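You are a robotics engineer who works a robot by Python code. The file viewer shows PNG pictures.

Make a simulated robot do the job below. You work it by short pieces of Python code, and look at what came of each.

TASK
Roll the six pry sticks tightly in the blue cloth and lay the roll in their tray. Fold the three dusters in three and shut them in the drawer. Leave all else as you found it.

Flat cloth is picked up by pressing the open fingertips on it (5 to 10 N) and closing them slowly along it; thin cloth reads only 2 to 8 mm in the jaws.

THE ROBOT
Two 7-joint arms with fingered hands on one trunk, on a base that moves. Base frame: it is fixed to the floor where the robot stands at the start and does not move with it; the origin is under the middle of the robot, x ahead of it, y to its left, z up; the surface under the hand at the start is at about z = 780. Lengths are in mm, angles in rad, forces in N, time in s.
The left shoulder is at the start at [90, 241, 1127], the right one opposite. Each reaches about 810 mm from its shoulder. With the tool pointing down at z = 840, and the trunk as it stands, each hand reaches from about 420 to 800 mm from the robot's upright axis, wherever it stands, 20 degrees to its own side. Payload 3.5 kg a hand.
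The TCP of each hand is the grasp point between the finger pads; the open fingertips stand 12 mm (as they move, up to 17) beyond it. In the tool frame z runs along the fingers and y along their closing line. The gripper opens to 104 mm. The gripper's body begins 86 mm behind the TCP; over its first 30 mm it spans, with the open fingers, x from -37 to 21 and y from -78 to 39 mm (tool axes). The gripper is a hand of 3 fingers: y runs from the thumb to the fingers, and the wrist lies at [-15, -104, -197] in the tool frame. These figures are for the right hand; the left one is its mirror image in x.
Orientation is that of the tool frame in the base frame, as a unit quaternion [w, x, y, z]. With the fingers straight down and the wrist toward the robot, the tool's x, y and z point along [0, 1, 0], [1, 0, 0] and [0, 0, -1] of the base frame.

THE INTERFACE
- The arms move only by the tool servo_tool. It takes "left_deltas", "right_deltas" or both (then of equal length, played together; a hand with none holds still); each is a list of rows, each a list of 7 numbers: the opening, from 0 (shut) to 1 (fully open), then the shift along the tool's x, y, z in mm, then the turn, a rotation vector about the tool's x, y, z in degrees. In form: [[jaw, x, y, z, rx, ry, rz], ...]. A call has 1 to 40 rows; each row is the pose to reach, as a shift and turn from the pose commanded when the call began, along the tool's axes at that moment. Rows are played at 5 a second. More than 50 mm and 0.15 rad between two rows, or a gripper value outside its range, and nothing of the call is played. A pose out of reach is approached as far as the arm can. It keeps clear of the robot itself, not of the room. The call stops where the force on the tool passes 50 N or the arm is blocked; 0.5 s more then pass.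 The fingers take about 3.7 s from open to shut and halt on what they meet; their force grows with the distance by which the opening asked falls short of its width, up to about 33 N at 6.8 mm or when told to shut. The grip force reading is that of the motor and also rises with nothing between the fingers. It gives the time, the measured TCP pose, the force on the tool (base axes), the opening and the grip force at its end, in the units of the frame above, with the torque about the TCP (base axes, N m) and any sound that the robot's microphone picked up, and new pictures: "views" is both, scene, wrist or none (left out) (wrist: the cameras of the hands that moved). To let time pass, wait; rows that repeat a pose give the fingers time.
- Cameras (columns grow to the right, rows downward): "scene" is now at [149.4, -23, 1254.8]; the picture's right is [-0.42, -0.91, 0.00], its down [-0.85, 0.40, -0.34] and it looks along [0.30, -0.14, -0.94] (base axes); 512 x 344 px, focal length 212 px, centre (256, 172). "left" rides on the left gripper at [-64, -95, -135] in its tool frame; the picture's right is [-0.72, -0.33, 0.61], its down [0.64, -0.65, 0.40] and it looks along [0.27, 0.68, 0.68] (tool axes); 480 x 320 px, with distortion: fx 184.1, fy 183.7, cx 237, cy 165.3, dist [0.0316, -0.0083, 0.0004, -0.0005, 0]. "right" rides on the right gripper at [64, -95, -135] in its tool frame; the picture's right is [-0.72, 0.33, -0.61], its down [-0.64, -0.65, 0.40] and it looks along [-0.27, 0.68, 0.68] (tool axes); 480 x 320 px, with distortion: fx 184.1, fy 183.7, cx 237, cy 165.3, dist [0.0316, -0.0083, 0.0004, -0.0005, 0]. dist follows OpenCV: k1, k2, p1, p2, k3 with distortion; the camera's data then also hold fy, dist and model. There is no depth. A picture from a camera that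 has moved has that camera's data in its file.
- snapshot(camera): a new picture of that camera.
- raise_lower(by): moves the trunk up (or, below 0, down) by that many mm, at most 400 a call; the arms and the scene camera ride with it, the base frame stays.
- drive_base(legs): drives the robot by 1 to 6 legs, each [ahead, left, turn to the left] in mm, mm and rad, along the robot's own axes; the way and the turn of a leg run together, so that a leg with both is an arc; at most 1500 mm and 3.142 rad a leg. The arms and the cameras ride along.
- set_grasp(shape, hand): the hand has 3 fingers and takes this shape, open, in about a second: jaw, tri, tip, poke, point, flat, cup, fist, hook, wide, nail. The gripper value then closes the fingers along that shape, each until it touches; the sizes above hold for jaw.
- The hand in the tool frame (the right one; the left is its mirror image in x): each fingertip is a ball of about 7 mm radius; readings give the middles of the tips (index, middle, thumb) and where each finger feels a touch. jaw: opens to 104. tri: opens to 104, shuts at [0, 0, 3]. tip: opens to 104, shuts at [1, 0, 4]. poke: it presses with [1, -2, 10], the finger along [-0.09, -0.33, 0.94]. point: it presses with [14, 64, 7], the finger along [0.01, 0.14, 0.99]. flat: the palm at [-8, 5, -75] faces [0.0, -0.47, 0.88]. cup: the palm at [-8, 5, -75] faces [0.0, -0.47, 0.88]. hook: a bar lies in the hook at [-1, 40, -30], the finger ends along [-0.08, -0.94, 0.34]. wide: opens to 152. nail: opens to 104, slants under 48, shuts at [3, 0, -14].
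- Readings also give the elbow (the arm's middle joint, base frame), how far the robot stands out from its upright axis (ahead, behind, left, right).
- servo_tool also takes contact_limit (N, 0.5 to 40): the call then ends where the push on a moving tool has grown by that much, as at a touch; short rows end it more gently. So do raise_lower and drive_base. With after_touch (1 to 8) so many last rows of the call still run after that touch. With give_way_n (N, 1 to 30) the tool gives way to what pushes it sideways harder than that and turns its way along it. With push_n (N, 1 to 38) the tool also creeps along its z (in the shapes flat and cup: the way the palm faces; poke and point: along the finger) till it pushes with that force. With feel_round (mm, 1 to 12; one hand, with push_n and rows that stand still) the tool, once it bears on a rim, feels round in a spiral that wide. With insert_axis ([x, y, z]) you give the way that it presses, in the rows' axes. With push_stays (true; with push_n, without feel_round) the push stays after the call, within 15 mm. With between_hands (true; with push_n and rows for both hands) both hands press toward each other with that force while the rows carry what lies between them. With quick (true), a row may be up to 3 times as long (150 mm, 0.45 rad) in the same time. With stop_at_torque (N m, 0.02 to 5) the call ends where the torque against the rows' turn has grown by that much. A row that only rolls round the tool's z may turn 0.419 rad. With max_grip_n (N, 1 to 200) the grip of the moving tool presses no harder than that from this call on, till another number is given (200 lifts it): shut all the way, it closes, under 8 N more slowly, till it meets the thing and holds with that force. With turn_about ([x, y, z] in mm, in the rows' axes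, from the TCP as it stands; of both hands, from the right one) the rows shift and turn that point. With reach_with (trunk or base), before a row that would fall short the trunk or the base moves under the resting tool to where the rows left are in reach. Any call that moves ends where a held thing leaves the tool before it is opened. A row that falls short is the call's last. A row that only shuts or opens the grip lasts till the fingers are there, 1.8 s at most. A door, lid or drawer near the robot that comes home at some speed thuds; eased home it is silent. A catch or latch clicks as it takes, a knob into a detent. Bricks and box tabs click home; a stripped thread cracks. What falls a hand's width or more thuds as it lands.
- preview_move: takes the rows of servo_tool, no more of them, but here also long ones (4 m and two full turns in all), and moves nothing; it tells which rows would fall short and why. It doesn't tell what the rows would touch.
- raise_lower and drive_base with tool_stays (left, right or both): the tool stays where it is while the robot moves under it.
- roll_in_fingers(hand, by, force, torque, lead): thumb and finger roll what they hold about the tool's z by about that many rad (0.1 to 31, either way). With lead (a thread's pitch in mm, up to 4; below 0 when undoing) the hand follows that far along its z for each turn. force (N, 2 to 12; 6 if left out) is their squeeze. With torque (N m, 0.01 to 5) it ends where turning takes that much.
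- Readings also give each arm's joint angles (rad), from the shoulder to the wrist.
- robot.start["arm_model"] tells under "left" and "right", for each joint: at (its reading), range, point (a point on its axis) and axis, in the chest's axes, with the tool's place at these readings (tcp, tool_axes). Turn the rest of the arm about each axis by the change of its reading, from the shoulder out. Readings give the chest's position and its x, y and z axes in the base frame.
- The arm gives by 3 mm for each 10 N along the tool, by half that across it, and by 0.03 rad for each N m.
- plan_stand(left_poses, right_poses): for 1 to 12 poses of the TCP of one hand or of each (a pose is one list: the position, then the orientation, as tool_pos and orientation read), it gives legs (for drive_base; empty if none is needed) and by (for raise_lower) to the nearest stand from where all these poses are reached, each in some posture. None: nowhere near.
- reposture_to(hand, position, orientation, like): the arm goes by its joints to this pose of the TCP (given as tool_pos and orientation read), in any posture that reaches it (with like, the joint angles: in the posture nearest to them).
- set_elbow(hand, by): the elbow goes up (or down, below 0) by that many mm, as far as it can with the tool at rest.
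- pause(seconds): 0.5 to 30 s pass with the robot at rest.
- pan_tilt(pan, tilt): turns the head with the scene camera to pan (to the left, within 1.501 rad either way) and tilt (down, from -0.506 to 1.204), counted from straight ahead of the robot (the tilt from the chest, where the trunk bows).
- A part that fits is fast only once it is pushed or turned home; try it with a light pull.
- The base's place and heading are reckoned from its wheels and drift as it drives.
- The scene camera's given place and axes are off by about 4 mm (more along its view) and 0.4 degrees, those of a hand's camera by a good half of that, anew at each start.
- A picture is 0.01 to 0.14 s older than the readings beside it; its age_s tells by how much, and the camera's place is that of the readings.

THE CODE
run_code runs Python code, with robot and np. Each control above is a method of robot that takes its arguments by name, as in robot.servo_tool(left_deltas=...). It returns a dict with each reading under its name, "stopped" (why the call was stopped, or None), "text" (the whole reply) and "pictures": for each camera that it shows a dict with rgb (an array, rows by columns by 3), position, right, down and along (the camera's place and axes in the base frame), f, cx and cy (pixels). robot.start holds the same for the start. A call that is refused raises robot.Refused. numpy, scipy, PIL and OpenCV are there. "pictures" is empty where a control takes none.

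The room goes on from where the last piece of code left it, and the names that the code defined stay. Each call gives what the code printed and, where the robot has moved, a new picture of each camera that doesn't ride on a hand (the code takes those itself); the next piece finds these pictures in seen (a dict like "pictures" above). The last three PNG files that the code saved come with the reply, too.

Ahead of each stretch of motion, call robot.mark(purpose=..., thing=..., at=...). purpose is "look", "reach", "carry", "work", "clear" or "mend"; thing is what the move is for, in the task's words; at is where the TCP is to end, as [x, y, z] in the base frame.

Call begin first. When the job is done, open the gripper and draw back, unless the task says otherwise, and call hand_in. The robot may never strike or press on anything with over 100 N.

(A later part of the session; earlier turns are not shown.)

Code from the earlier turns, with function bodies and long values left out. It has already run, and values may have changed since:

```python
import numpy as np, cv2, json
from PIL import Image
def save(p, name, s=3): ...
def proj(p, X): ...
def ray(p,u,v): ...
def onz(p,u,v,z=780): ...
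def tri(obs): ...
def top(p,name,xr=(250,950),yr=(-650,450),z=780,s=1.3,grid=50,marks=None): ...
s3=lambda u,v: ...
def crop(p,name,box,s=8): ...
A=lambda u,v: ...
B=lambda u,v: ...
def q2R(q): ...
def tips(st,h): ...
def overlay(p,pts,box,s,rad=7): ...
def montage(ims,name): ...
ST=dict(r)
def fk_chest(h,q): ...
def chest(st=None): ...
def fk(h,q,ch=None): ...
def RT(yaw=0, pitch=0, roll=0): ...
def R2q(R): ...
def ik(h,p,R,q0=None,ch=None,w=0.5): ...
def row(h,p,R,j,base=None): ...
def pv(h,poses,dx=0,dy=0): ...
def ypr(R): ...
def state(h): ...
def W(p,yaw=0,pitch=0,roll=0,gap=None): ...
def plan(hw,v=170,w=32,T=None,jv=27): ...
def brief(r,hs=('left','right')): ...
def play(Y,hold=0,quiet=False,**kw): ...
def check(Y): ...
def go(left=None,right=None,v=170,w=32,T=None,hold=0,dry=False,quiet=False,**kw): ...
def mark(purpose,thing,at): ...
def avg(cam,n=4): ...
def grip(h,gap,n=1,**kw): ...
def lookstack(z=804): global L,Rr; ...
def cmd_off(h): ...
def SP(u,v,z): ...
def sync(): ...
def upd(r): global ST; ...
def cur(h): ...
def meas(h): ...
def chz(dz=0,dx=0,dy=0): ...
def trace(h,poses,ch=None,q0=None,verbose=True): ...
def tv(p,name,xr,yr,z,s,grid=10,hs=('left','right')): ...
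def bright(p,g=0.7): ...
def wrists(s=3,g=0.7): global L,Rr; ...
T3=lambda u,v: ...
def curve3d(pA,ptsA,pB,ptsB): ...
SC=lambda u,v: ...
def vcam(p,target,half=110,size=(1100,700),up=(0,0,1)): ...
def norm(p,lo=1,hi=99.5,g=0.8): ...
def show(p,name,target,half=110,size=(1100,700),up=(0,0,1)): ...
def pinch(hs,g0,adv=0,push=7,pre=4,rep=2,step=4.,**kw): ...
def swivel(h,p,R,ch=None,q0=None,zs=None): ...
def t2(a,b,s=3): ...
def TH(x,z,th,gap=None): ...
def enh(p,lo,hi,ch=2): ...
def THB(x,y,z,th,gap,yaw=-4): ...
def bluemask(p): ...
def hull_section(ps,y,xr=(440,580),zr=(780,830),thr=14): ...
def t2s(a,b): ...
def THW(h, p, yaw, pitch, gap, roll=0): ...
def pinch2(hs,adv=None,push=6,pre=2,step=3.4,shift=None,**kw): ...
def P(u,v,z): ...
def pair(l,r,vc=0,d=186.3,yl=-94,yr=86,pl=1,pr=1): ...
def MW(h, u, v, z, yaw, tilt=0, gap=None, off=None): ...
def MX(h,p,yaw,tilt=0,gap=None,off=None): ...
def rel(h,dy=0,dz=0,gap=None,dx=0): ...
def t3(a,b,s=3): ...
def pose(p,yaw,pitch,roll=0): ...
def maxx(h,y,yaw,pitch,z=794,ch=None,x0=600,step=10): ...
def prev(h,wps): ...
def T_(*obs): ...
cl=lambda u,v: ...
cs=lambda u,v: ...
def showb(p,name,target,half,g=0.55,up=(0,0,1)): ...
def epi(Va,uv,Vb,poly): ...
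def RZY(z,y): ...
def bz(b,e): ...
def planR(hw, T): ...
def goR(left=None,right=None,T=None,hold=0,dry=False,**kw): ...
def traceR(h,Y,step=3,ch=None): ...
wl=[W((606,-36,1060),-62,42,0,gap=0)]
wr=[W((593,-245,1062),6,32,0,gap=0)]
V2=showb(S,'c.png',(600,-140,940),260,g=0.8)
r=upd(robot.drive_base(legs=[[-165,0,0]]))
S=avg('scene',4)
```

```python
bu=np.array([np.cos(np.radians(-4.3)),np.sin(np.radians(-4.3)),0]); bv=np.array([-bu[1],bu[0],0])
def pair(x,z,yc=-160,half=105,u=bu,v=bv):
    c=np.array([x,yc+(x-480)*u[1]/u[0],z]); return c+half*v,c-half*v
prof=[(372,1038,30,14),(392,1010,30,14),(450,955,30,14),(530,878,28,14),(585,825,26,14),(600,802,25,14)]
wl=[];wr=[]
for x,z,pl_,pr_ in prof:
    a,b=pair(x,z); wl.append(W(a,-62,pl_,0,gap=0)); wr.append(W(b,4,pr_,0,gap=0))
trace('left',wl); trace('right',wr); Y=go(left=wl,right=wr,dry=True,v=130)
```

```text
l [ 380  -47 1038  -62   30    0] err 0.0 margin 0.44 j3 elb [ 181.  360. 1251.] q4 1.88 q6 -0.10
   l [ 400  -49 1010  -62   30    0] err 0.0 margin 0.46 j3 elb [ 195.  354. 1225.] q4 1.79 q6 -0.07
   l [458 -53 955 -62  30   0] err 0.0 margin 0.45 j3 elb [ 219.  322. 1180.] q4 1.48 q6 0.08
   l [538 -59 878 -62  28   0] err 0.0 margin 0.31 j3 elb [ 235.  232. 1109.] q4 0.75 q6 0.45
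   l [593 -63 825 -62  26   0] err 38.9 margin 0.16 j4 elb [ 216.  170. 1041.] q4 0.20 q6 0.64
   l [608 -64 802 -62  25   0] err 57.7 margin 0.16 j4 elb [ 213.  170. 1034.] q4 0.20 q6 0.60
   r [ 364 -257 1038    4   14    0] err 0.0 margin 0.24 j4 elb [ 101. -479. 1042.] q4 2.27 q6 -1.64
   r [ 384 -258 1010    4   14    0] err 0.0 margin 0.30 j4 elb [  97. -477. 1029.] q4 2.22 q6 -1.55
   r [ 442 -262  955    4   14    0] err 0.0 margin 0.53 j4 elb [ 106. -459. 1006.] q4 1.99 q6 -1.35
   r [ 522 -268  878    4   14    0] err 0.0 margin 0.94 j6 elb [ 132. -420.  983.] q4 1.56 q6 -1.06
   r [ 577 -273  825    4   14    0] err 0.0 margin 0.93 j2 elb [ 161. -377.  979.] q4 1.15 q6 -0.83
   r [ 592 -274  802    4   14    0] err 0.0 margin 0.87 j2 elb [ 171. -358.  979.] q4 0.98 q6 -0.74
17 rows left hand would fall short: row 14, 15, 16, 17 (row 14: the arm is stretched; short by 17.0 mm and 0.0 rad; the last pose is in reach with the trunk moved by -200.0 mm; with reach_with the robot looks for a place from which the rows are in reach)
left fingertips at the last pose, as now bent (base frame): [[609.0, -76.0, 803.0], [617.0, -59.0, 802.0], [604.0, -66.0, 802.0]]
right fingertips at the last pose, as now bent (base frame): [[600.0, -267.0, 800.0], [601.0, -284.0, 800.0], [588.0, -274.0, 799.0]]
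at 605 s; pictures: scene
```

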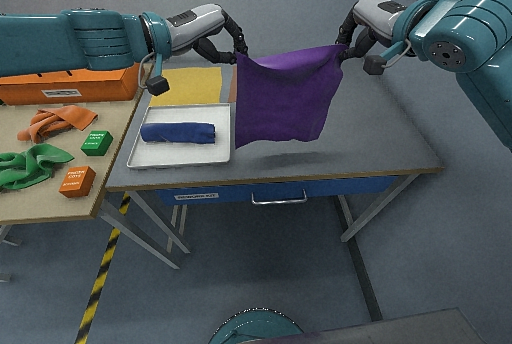

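```python
prof=[(362,1038,-62,30,14),(380,1010,-60,30,14),(438,955,-48,30,14),(517,878,-32,30,12),(572,825,-22,30,10),(586,802,-20,30,10)]
wl=[];wr=[]
for x,z,yl,pl_,pr_ in prof:
    a,b=pair(x,z,yc=-152); wl.append(W(a,yl,pl_,0,gap=0)); wr.append(W(b,4,pr_,0,gap=0))
trace('left',wl); trace('right',wr[:1]); Y=go(left=wl,right=wr,dry=True,v=130)
```

```text
l [ 370  -38 1038  -62   30    0] err 0.0 margin 0.45 j3 elb [ 175.  371. 1250.] q4 1.93 q6 -0.12
   l [ 388  -40 1010  -60   30    0] err 0.0 margin 0.50 j3 elb [ 190.  368. 1221.] q4 1.88 q6 -0.16
   l [446 -44 955 -48  30   0] err 0.0 margin 0.61 j3 elb [ 214.  346. 1160.] q4 1.72 q6 -0.37
   l [525 -50 878 -32  30   0] err 0.0 margin 0.64 j2 elb [ 230.  285. 1090.] q4 1.34 q6 -0.52
   l [580 -54 825 -22  30   0] err 0.0 margin 0.40 j2 elb [ 224.  213. 1045.] q4 0.85 q6 -0.46
   l [594 -55 802 -20  30   0] err 0.0 margin 0.28 j2 elb [ 212.  176. 1026.] q4 0.58 q6 -0.36
   r [ 354 -248 1038    4   14    0] err 0.0 margin 0.20 j4 elb [ 104. -477. 1042.] q4 2.31 q6 -1.68
17 rows every row is in reach
left fingertips at the last pose, as now bent (base frame): [[602.0, -63.0, 804.0], [597.0, -46.0, 802.0], [592.0, -60.0, 802.0]]
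right fingertips at the last pose, as now bent (base frame): [[585.0, -258.0, 799.0], [587.0, -275.0, 799.0], [574.0, -265.0, 799.0]]
at 606 s; pictures: scene
```

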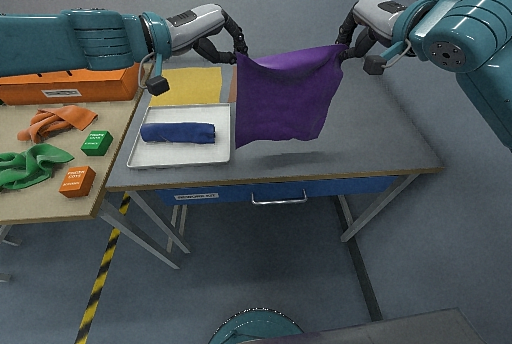

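```python
mark('carry','purple duster',wr[-1][:3])
go(left=wl,right=wr,v=125,contact_limit=None) if False else go(left=wl,right=wr,v=125)
wrists(); S=avg('scene',4); tv(S,'c.png',(300,720),(-360,60),783,2.4,grid=20)
```

```text
t 610.1 stopped: None
  left [593.4, -55.2, 801.9] [-20.3  29.6   0.1] F [-0.9, -1.6, 1.1] gap 0.3 grip 33.1 elb [210.0, 179.0, 1018.0]
  right [578.0, -264.0, 801.6] [ 4.2 10.   0. ] F [0.6, 1.8, 0.0] gap 0.9 grip 32.8 elb [171.0, -357.0, 977.0]
  + left joints allow a turn about the tool's z of [0.349, -0.524]
  + right joints allow a turn about the tool's z of [1.222, -0.698]
at 610 s; pictures: scene, a.png, b.png, c.png
```

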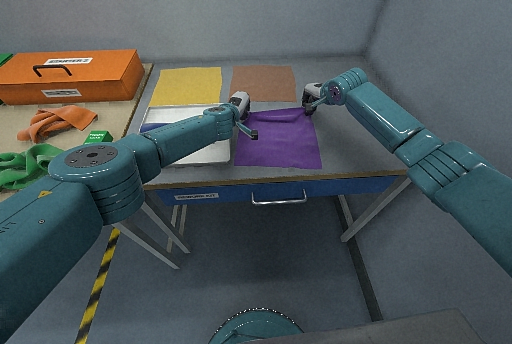

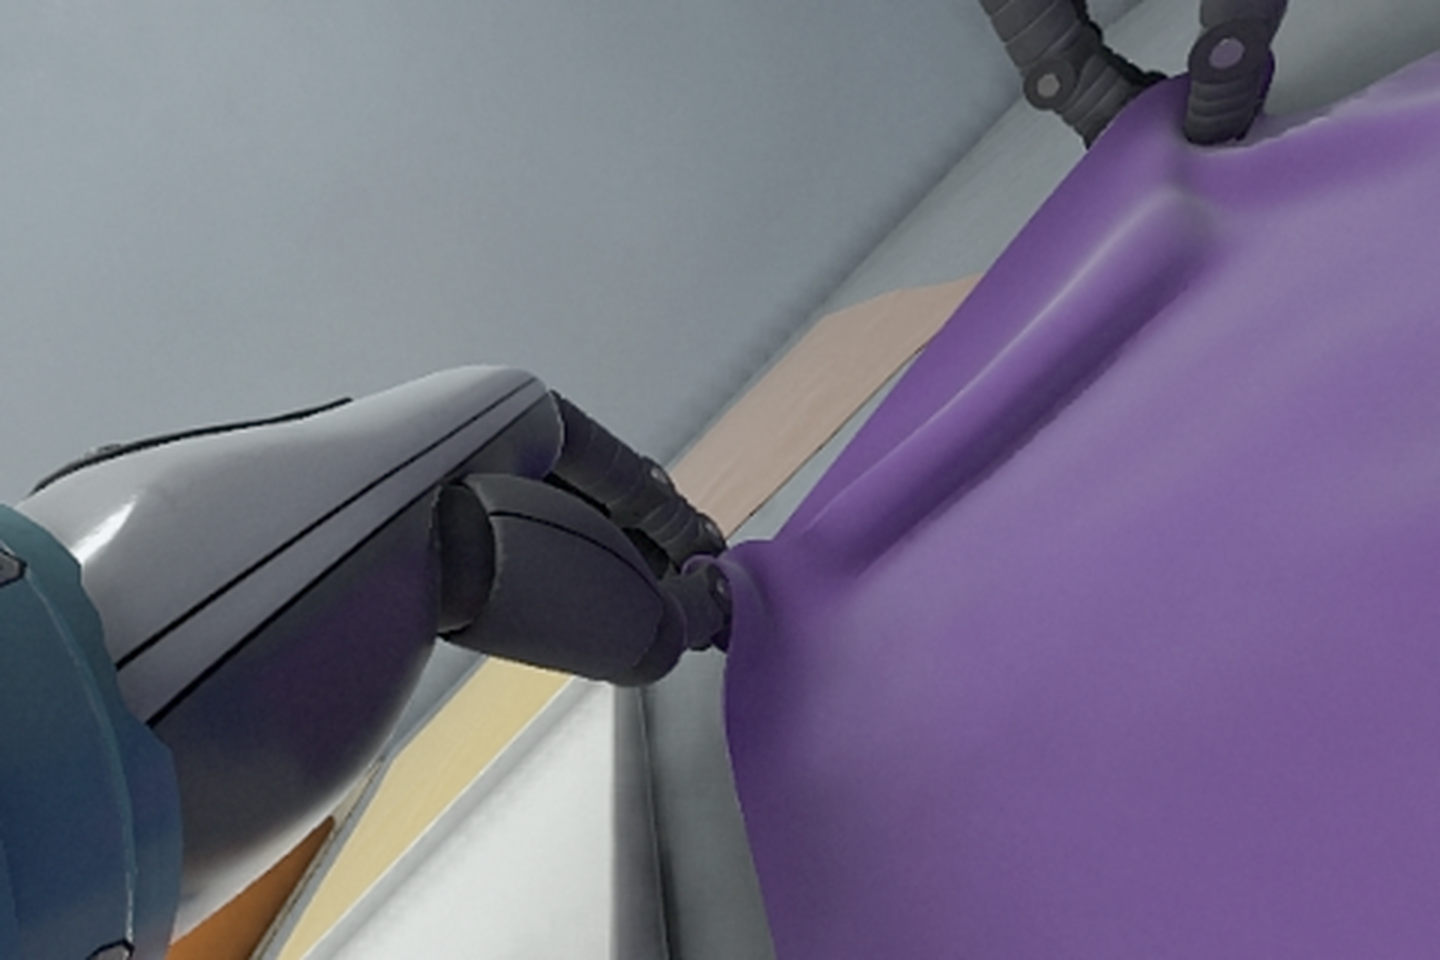

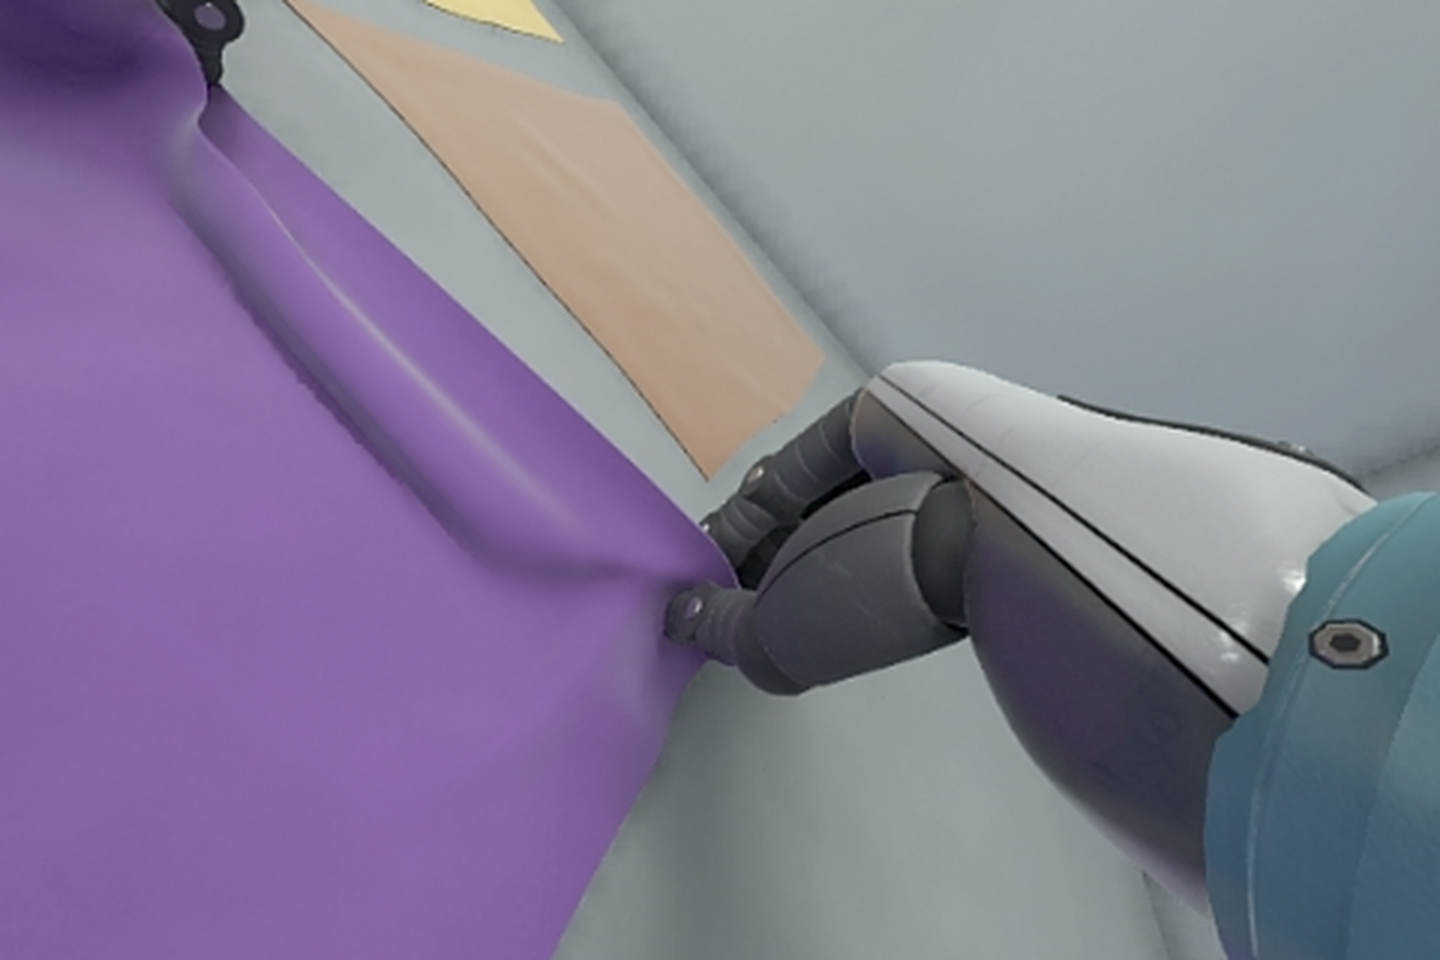

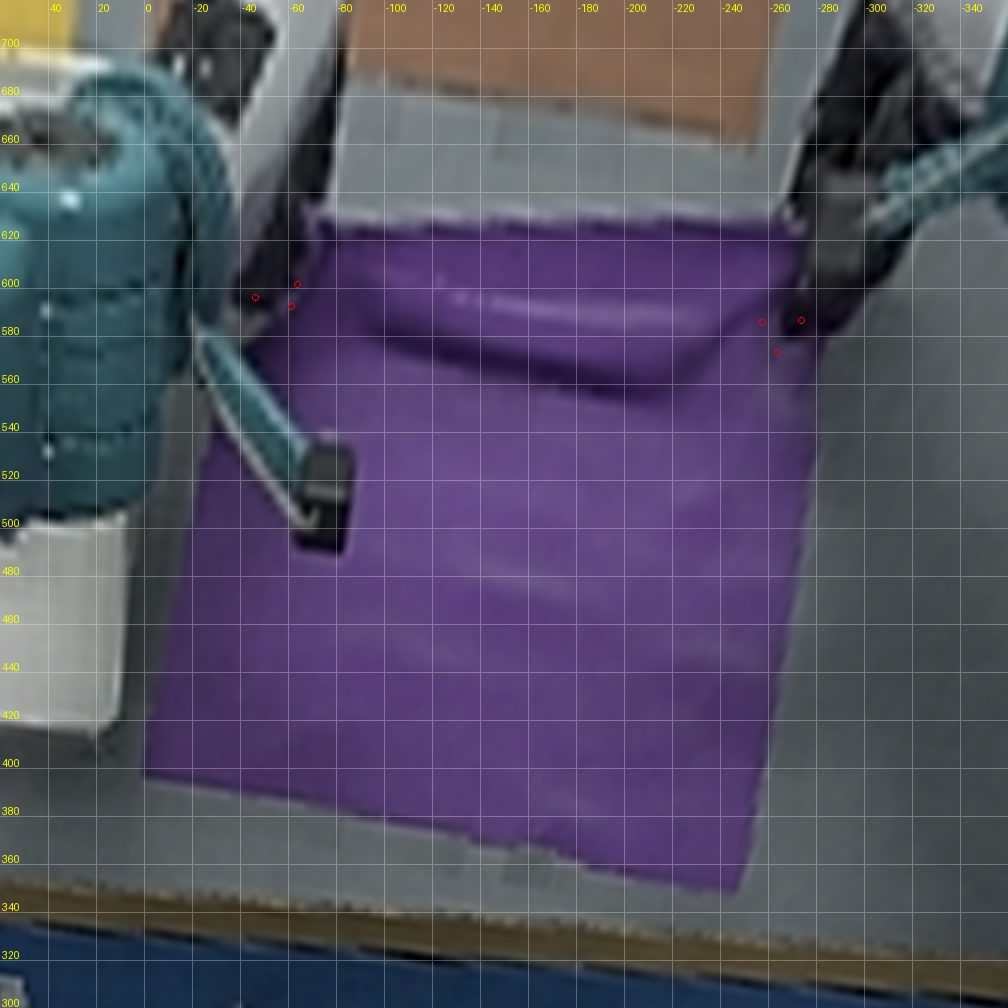

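```python
mark('clear','purple duster',(570,-280,860))
sl=state('left'); sr=state('right')
wl=[W(sl[:3]+[2,8,2],-20,30,0,gap=26),W(sl[:3]+[-6,34,24],-20,30,0,gap=36),W((540,0,885),-18,18,0,gap=44)]
wr=[W(sr[:3]+[3,-4,4],4,10,0,gap=26),W(sr[:3]+[8,-18,34],4,10,0,gap=36),W((520,-275,880),2,18,0,gap=34)]
go(left=wl,right=wr,T=[1.0,0.6,0.7])
wrists(); S=avg('scene',4); tv(S,'c.png',(300,720),(-360,60),783,2.4,grid=20)
```

```text
t 613.5 stopped: None
  left [539.6, -0.2, 884.6] [-17.6  18.5  -0.3] F [-0.5, -0.3, 0.3] gap 42.9 grip 0.0 elb [230.0, 286.0, 1097.0]
  right [519.6, -275.1, 880.2] [ 2.  17.9  0. ] F [0.4, 0.0, -0.3] gap 34.5 grip 0.0 elb [120.0, -425.0, 974.0]
  + left joints allow a turn about the tool's z of [0.349, -1.396]
  + right joints allow a turn about the tool's z of [2.269, -1.745]
at 614 s; pictures: scene, a.png, b.png, c.png
```

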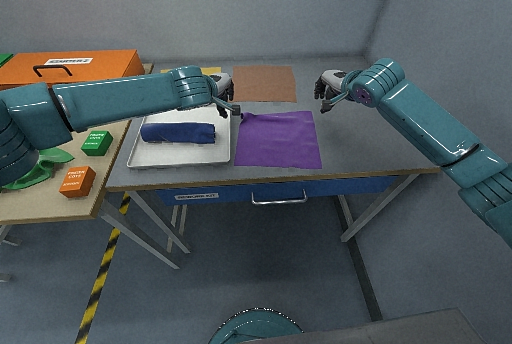

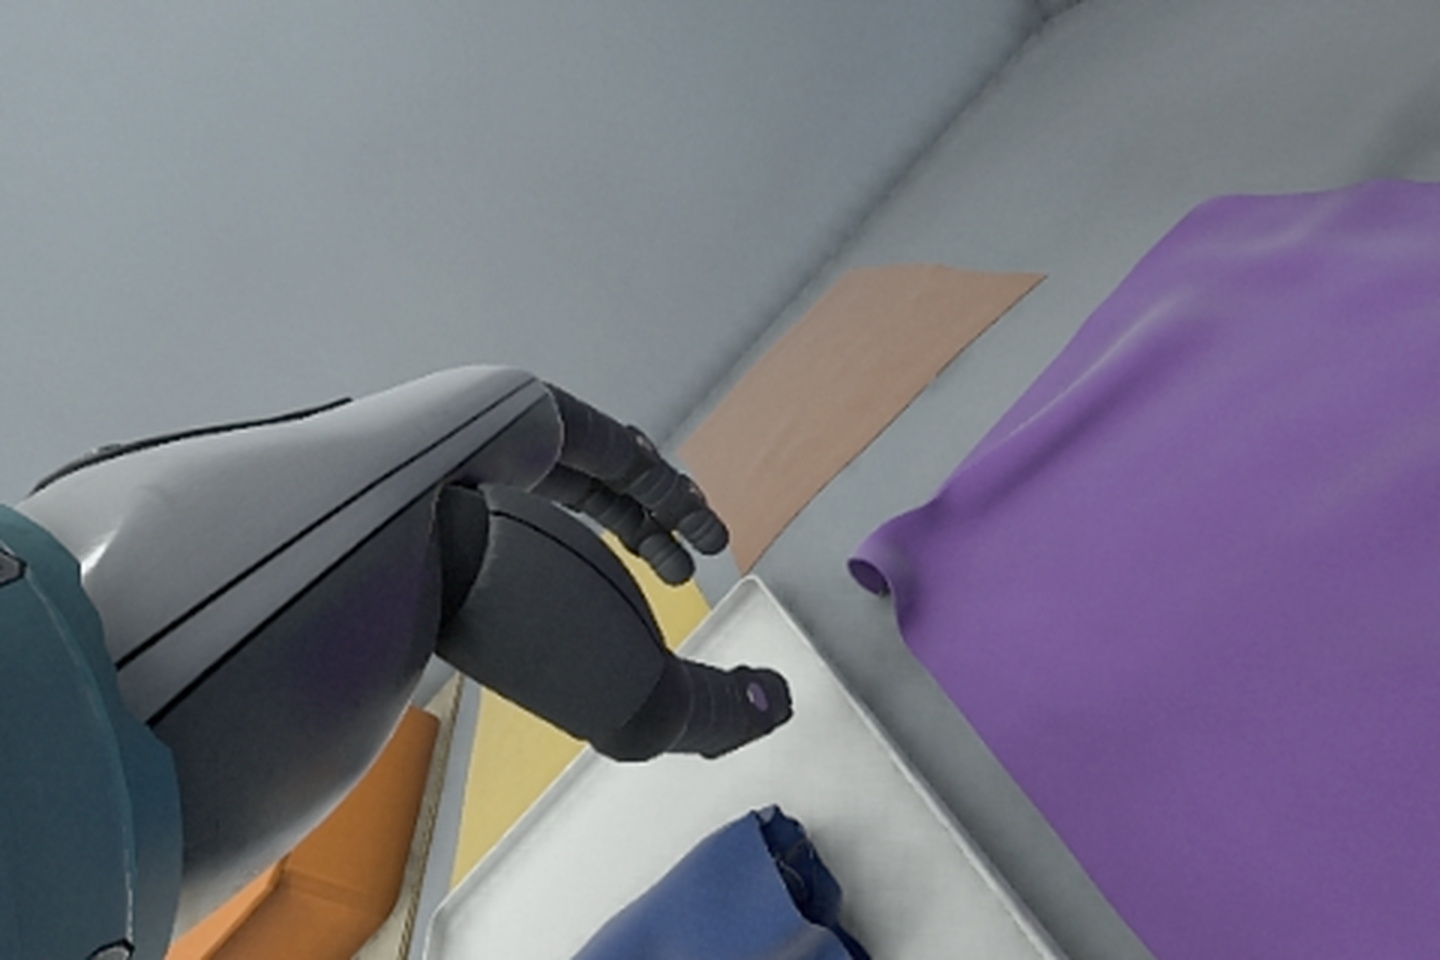

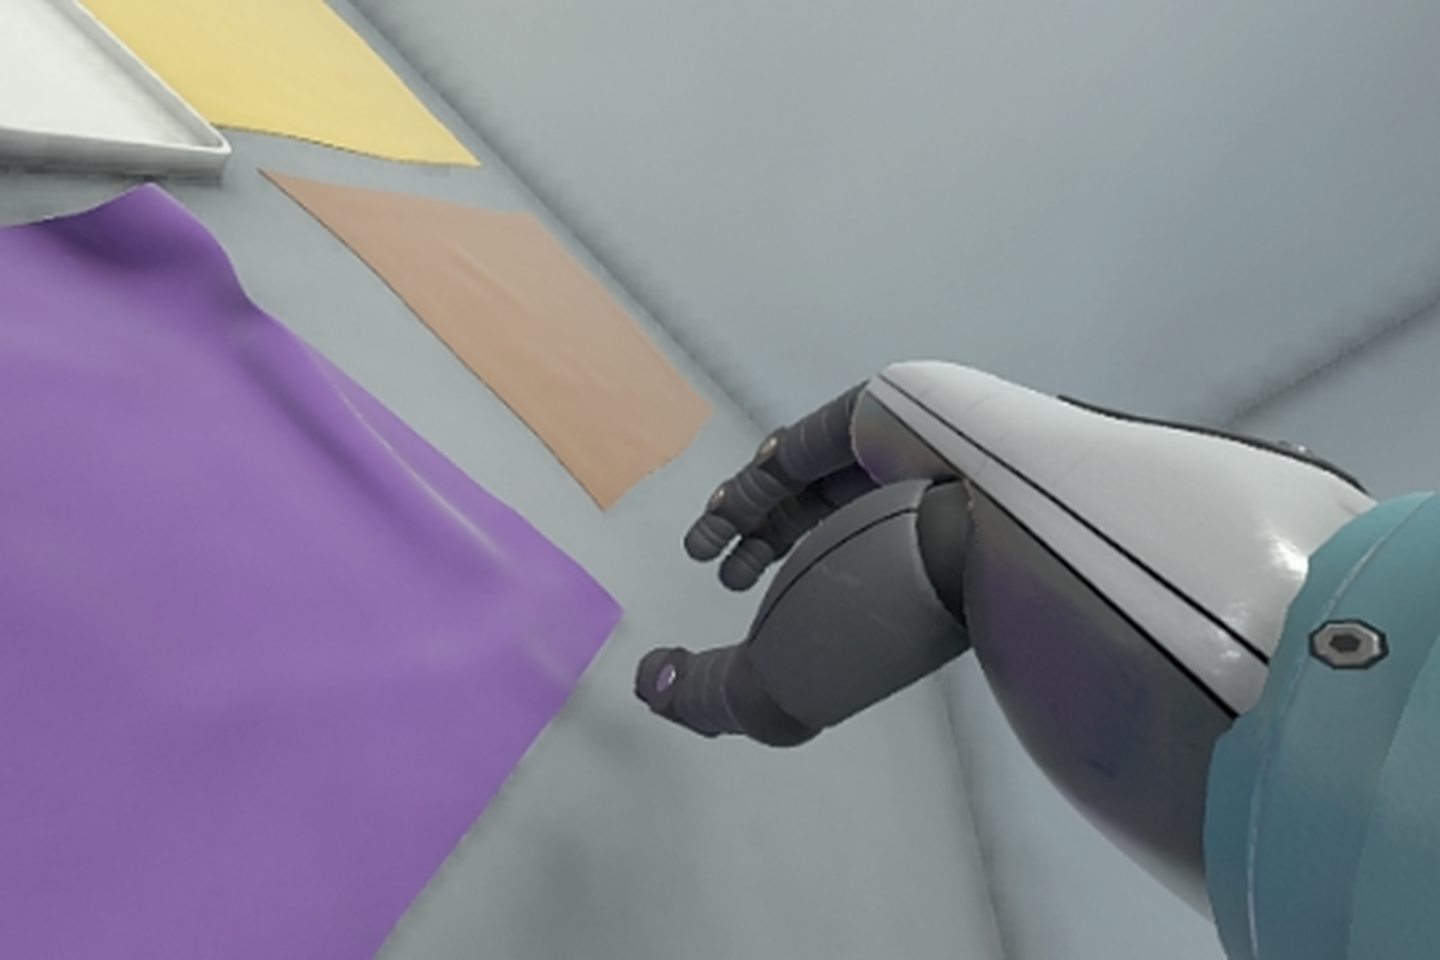

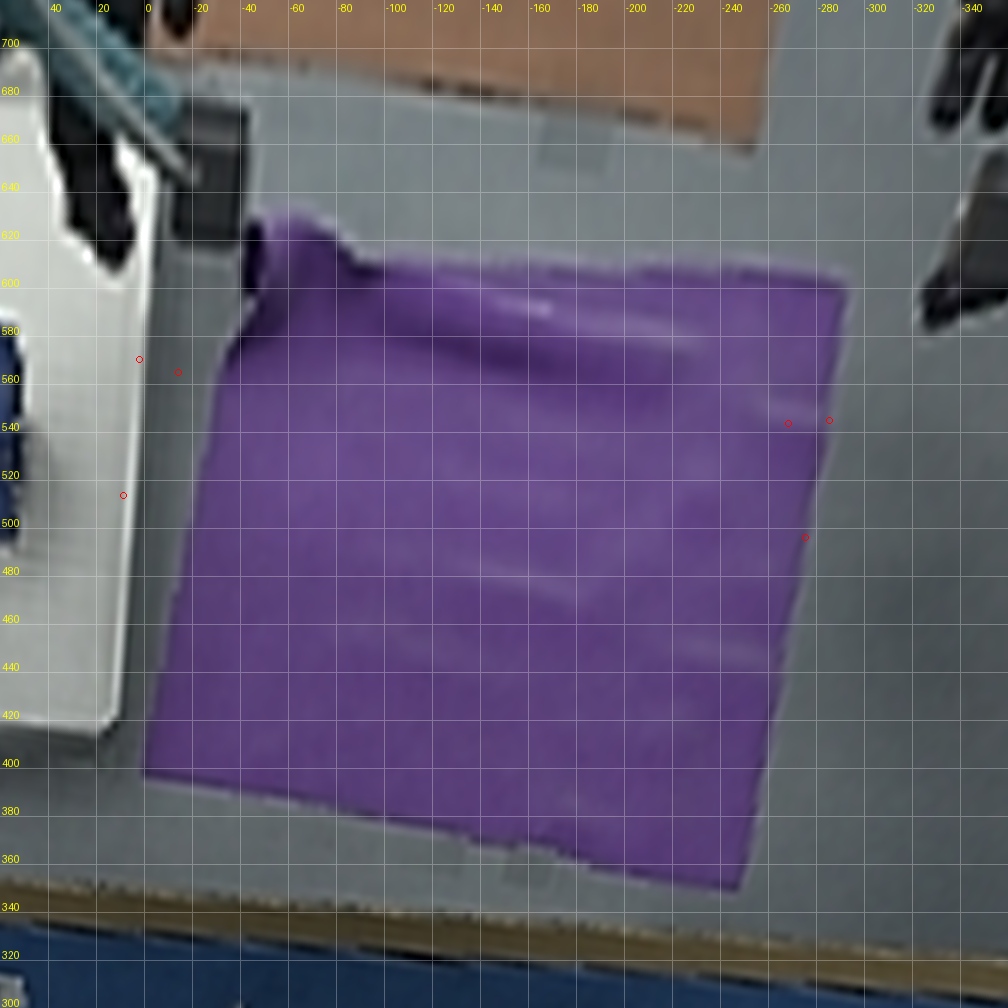

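```python
o=(-4.3,50,0); R=RT(*o); HB=np.array([304,-152,703.])
wr=[W((390,-230,872),-2,28,0,gap=32),W((278,-172,805),-4,42,0),W(HB-55*R[:,2],*o,gap=30)]
trace('right',wr+[W(HB,*o)]+[W(HB-d*bu,*o) for d in (60,120,180,240)])
Y=go(right=wr+[W(HB,*o)]+[W(HB-d*bu,*o) for d in (60,120,180,240,280)],dry=True)
print(Y['right'][:,0].round())
```

```text
r [ 390 -230  872   -2   28    0] err 0.0 margin 0.26 j4 elb [  31. -446.  924.] q4 2.26 q6 -1.23
   r [ 278 -172  805   -4   42    0] err 0.0 margin 0.20 j4 elb [ -62. -420.  881.] q4 2.31 q6 -1.22
   r [ 262 -149  738   -4   50    0] err 0.0 margin 0.54 j4 elb [ -72. -391.  862.] q4 1.97 q6 -1.22
   r [ 304 -152  703   -4   50    0] err 0.0 margin 0.76 j4 elb [ -47. -375.  854.] q4 1.76 q6 -1.15
   r [ 244 -148  703   -4   50    0] err 0.0 margin 0.68 j4 elb [ -79. -383.  857.] q4 1.84 q6 -1.24
   r [ 184 -143  703   -4   50    0] err 0.0 margin 0.64 j4 elb [-110. -387.  862.] q4 1.88 q6 -1.34
   r [ 125 -139  703   -4   50    0] err 0.0 margin 0.56 j6 elb [-139. -387.  869.] q4 1.87 q6 -1.44
   r [  65 -134  703   -4   50    0] err 0.0 margin 0.46 j6 elb [-166. -383.  876.] q4 1.83 q6 -1.55
22 rows right hand would fall short: row 21, 22 (row 21: the arm would meet the robot's body; short by 32.0 mm and 0.0 rad; no clear posture reaches the last pose from here; it does with the base 100.0 mm ahead and 0.0 to the left; it does with the tool turned by [0.175, -0.017, 0.209] rad about the base axes; with reach_with the robot looks for a place from which the rows are in reach)
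right fingertips at the last pose, as now bent (base frame): [[45.0, -124.0, 718.0], [44.0, -141.0, 718.0], [12.0, -128.0, 681.0]]
[504. 477. 444. 411. 382. 352. 322. 296. 279. 269. 262. 279. 304. 276.
 237. 204. 171. 139. 105.  72.  43.  25.]
at 614 s; pictures: scene
```

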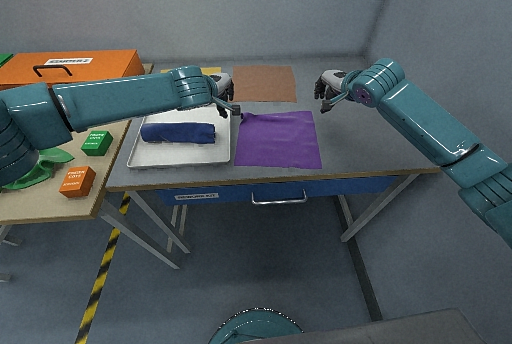

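```python
mark('reach','drawer',HB)
go(right=wr,v=190)
Rr=avg('right',4); S=avg('scene',6)
V0=showb(Rr,'a.png',(315,-123,703),130,g=0.8); V2=showb(S,'c.png',(315,-123,703),150,g=0.8)
for V in (V0,V2): print(proj(V,np.array([(300,-203,703),(313,-43,703),(333.5,-205,703),(344,-43,703.)])).round().tolist(), proj(V,np.array(tips(ST,'right'))).round().tolist())
```

```text
t 616.4 stopped: None
  right [262.1, -147.7, 737.7] [-4.5 50.1  0.2] F [1.2, 0.2, 0.7] gap 30.3 grip 0.0 elb [-81.0, -386.0, 858.0]
  + right joints allow a turn about the tool's z of [1.396, -5.061]
[[888.0, 346.0], [190.0, 371.0], [824.0, 321.0], [206.0, 342.0]] [[697.0, 137.0], [775.0, 139.0], [772.0, 340.0]]
[[841.0, 306.0], [271.0, 447.0], [799.0, 208.0], [238.0, 352.0]] [[678.0, 345.0], [739.0, 329.0], [726.0, 504.0]]
at 616 s; pictures: scene, a.png, c.png
```

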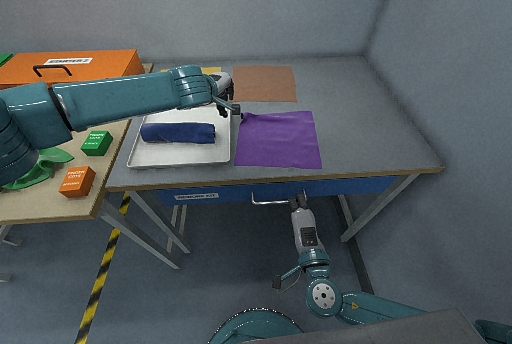

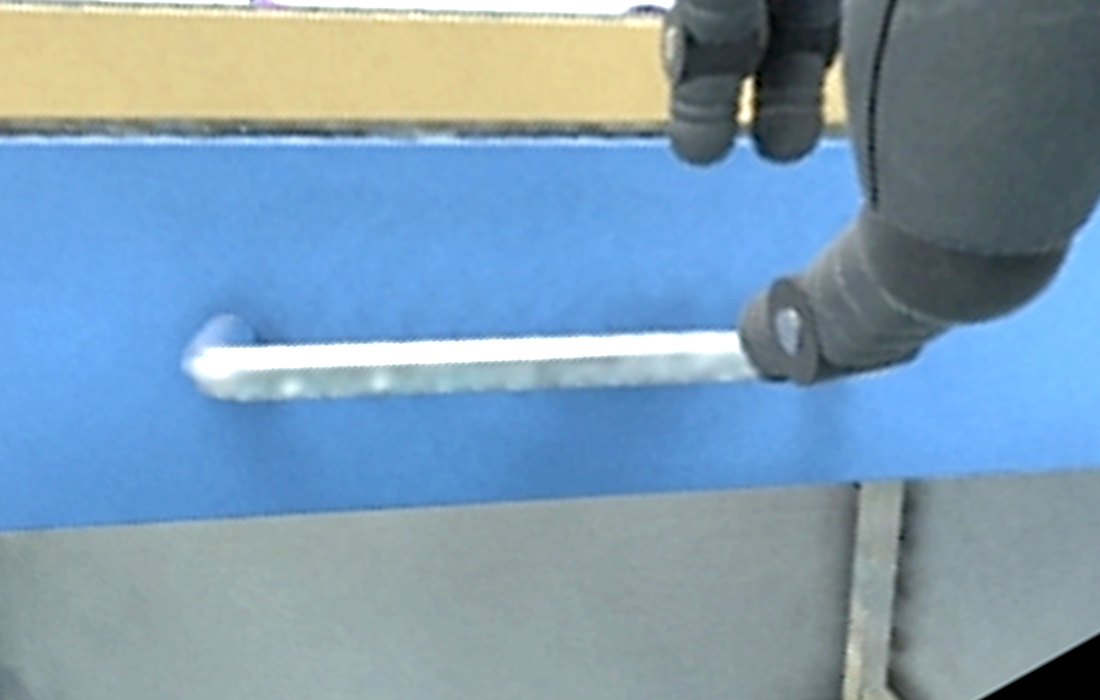

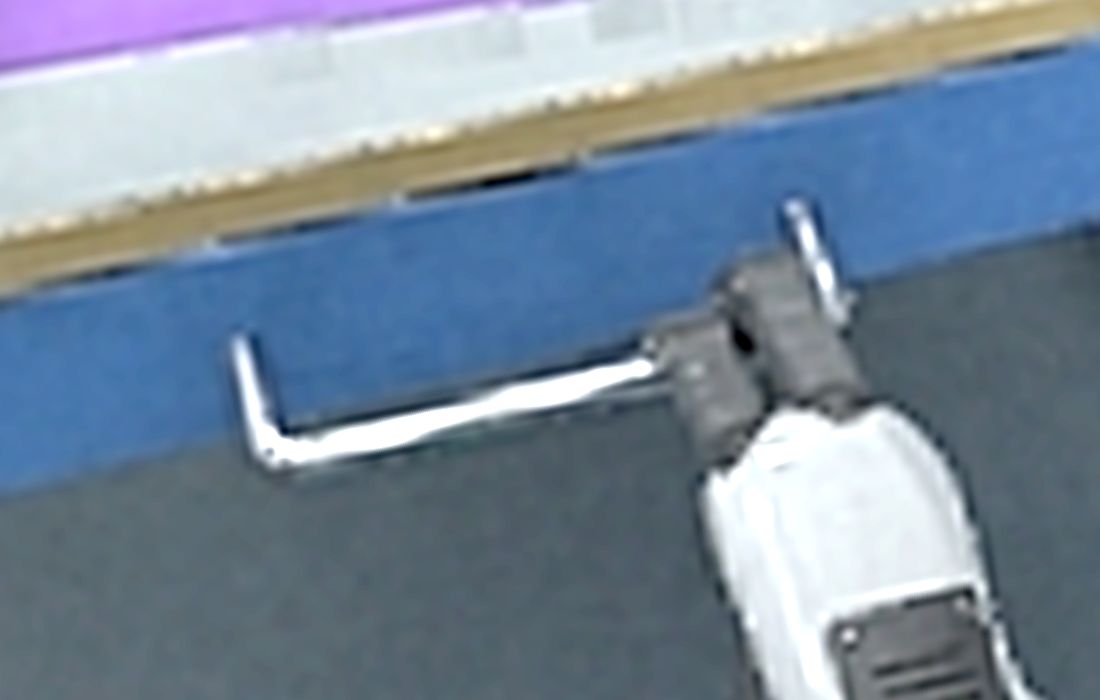

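```python
def line2(Va,a1,a2,Vb,b1,b2,ys=(-50,-150)):
    n1=np.cross(ray(Va,*a1),ray(Va,*a2)); n2=np.cross(ray(Vb,*b1),ray(Vb,*b2)); out=[]
    for y in ys:
        A=np.array([n1,n2,[0,1,0]]); out.append(np.linalg.solve(A,[n1@Va['position'],n2@Vb['position'],y]).round(1))
    return out
print('bar',line2(V0,(240,373),(740,356),V2,(300,453),(640,376)))
print('front top',line2(V0,(20,140),(650,143),V2,(100,275),(760,122)))
print('front bottom',line2(V0,(20,531),(850,483),V2,(20,488),(1050,238)))
print('bench top edge',line2(V0,(20,10),(650,17),V2,(100,210),(820,40)))
print('foot',T_((V0,(228,340)),(V2,(240,340))))
```

```text
bar [array([308.7, -50. , 703.1]), array([ 297.9, -150. ,  703.4])]
front top [array([346.9, -50. , 751.2]), array([ 338.6, -150. ,  750.7])]
front bottom [array([343.6, -50. , 656.3]), array([ 335. , -150. ,  656.4])]
bench top edge [array([346.6, -50. , 780.5]), array([ 338.4, -150. ,  781.3])]
foot (array([348.4, -46.2, 702.1]), [1.5, 1.5])
at 616 s; pictures: none, as the robot has not moved
```

```python
bu=np.array([np.cos(np.radians(-4.6)),np.sin(np.radians(-4.6)),0]); bv=np.array([-bu[1],bu[0],0])
o=(-4.6,50,0); R=RT(*o); HB=np.array([299,-150,703.2]); G=HB+4*R[:,2]
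mark('reach','drawer',G)
go(right=[W(G-2*R[:,1],*o,gap=28),W(G,*o,gap=0)],T=[0.8,1.2],hold=1)
print(ST['right_fingertips'])
mark('work','drawer',G-40*bu)
r=go(right=[W(G-40*bu,*o,gap=0)],T=[1.2],give_way_n=8); print(r['text'][-400:])
```

```text
t 619.9 stopped: None
  right [301.5, -150.1, 700.2] [-4.7 49.9 -0.2] F [1.2, 3.5, -1.5] gap 12.9 grip 33.1 elb [-57.0, -367.0, 849.0]
  + right_touch [[3.4, 7.9, 1.5], [-10.9, 7.6, 1.8], [0.4, -4.8, 1.0]]
  + right joints allow a turn about the tool's z of [1.396, -5.236]
[[2.5, 10.7, 3.3], [-11.6, 11.9, 2.4], [-0.8, -9.1, 1.2]]
t 621.5 stopped: None
  right [266.7, -147.9, 700.2] [-4.4 50.2 -0.4] F [12.2, 3.3, -3.0] gap 11.7 grip 32.7 elb [-79.0, -372.0, 851.0]
  + right_touch [[2.5, 9.0, 2.8], [-11.4, 8.7, 2.6], [-0.3, -2.1, 0.1]]
  + right joints allow a turn about the tool's z of [1.571, -5.061]
-1.169, 1.854]
right_elbow: [-79.0, -372.0, 851.0]
right joints allow a turn about the tool's z of: [1.571, -5.061]
trunk travel left (down, up): [-223.0, 531.0]
robot x, y, heading: [-162.5, -3.7, 0.008]
stands out: [750.0, 240.0, 360.0, 440.0]
chest position: [-86.1, -0.5, 1128.3]
chest axes: [[0.98, -0.0001, -0.199], [0.0001, 1.0, -0.0002], [0.199, 0.0002, 0.98]]
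head pan, tilt: [-0.148, 0.949]
at 622 s; pictures: scene
```

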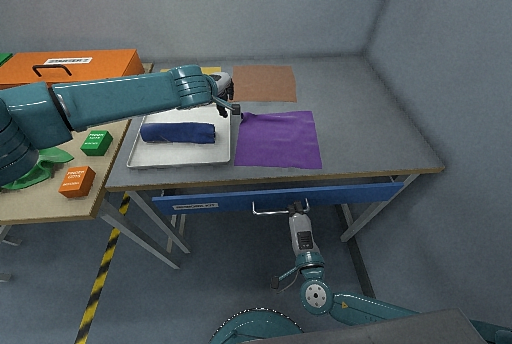

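```python
s=state('right'); mark('work','drawer',s[:3]-182*bu)
r=go(right=[W(s[:3]-182*bu,*s[3:6],gap=0)],T=[2.0],give_way_n=8)
S=avg('scene',6); Image.fromarray(S['rgb']).resize((1536,1032),Image.BICUBIC).save('a.png')
top(S,'c.png',xr=(50,500),yr=(-520,300),z=665,s=1.7,grid=50)
```

```text
t 624.0 stopped: None
  right [85.3, -134.9, 700.0] [-4.5 50.3 -0.6] F [11.5, 0.2, -2.3] gap 11.4 grip 32.5 elb [-173.0, -376.0, 875.0]
  + right_touch [[3.3, 9.0, 2.8], [-11.3, 8.5, 3.5], [0.5, -3.3, 1.0]]
  + right joints allow a turn about the tool's z of [0.175, -2.443]
at 624 s; pictures: scene, a.png, c.png
```

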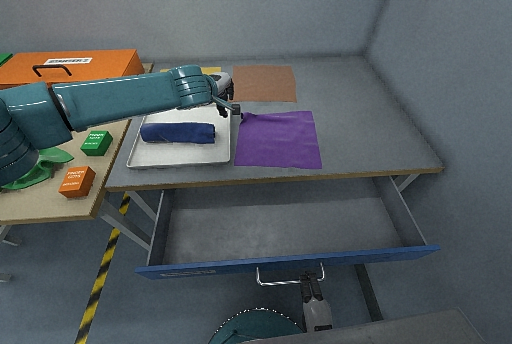

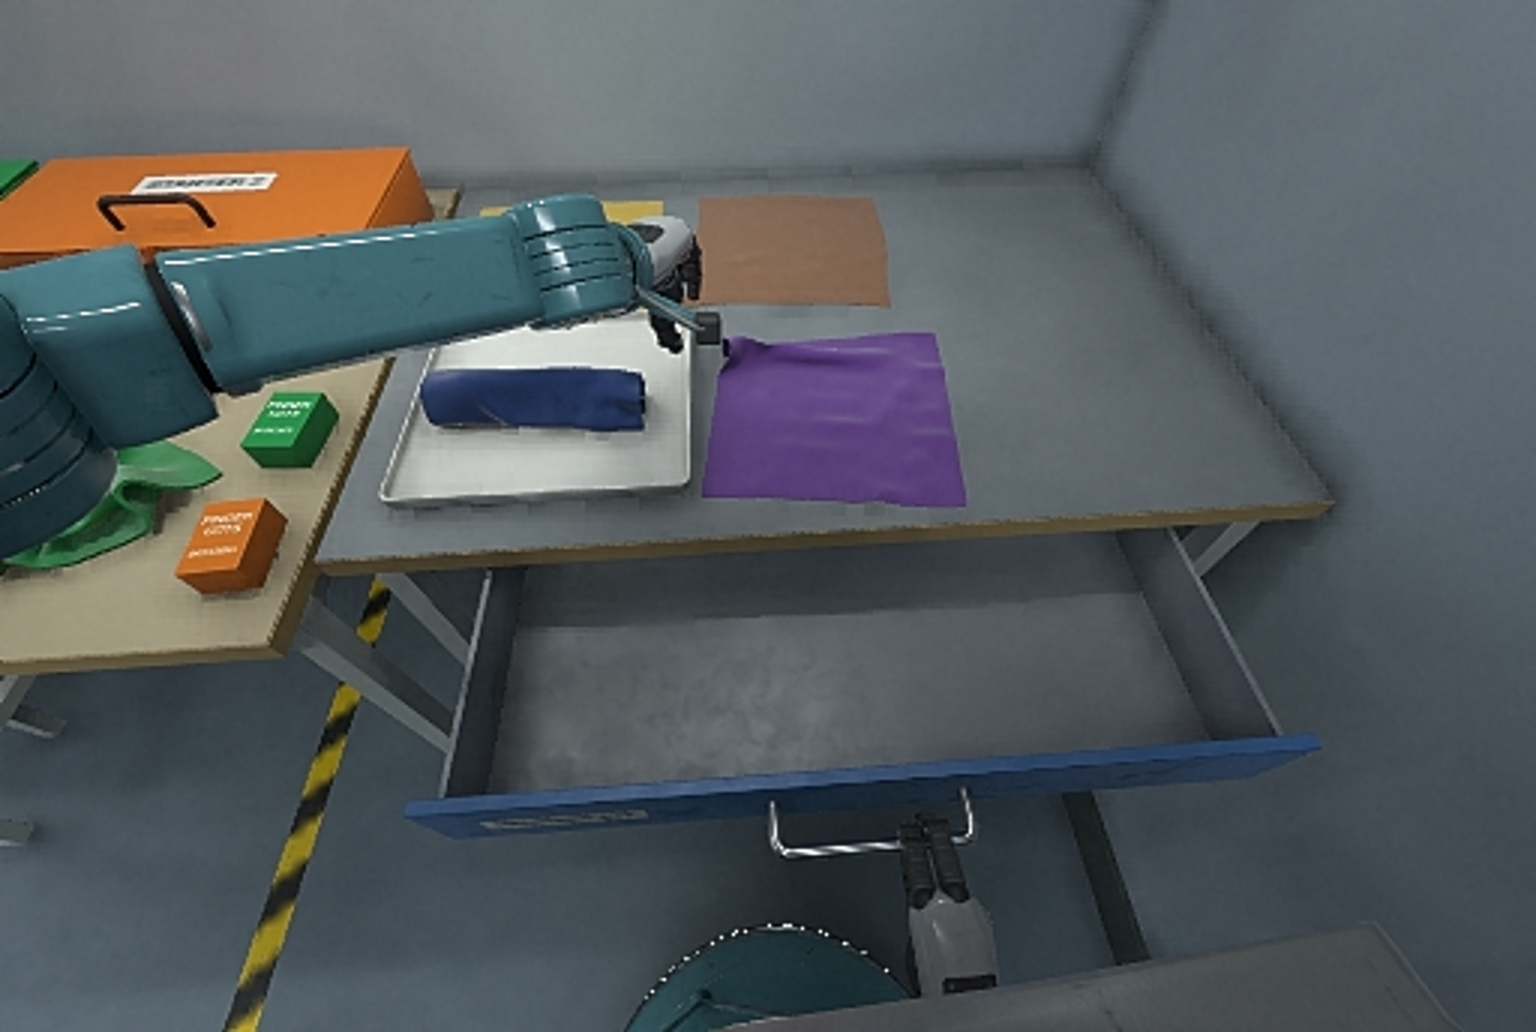

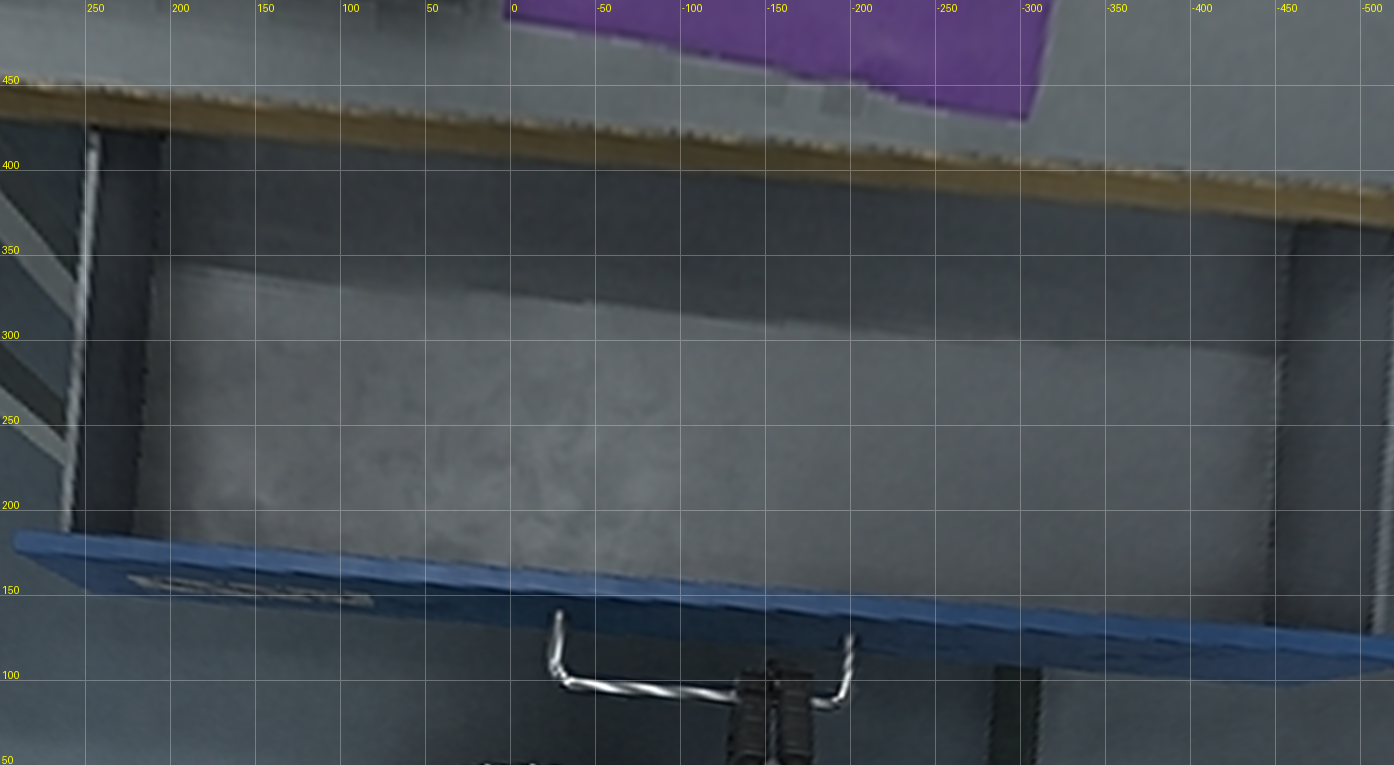

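```python
s=state('right'); d=-104*bu; hd=ST['robot x, y, heading'][2]
leg=[float(d[0]*np.cos(hd)+d[1]*np.sin(hd)),float(-d[0]*np.sin(hd)+d[1]*np.cos(hd)),0.]
mark('work','drawer',s[:3]+d)
r=upd(robot.drive_base(legs=[leg],contact_limit=18)); brief(r,['left','right']); print(r['robot x, y, heading'])
S=avg('scene',6); Image.fromarray(S['rgb']).resize((1536,1032),Image.BICUBIC).save('a.png')
```

```text
t 626.8 stopped: None
  left [437.6, 8.8, 884.0] [-17.5  18.5  -0.3] F [-0.5, -0.5, 0.1] gap 42.9 grip 0.0 elb [127.0, 295.0, 1097.0]
  right [-17.5, -127.6, 699.9] [-4.5 50.3 -0.6] F [11.4, -3.0, 0.8] gap 11.4 grip 32.9 elb [-276.0, -368.0, 875.0]
  + right_touch [[3.1, 8.4, 3.4], [-11.6, 8.4, 2.9], [-0.2, -1.9, 1.2]]
[-263.6, 10.7, 0.004]
at 627 s; pictures: scene, a.png
```

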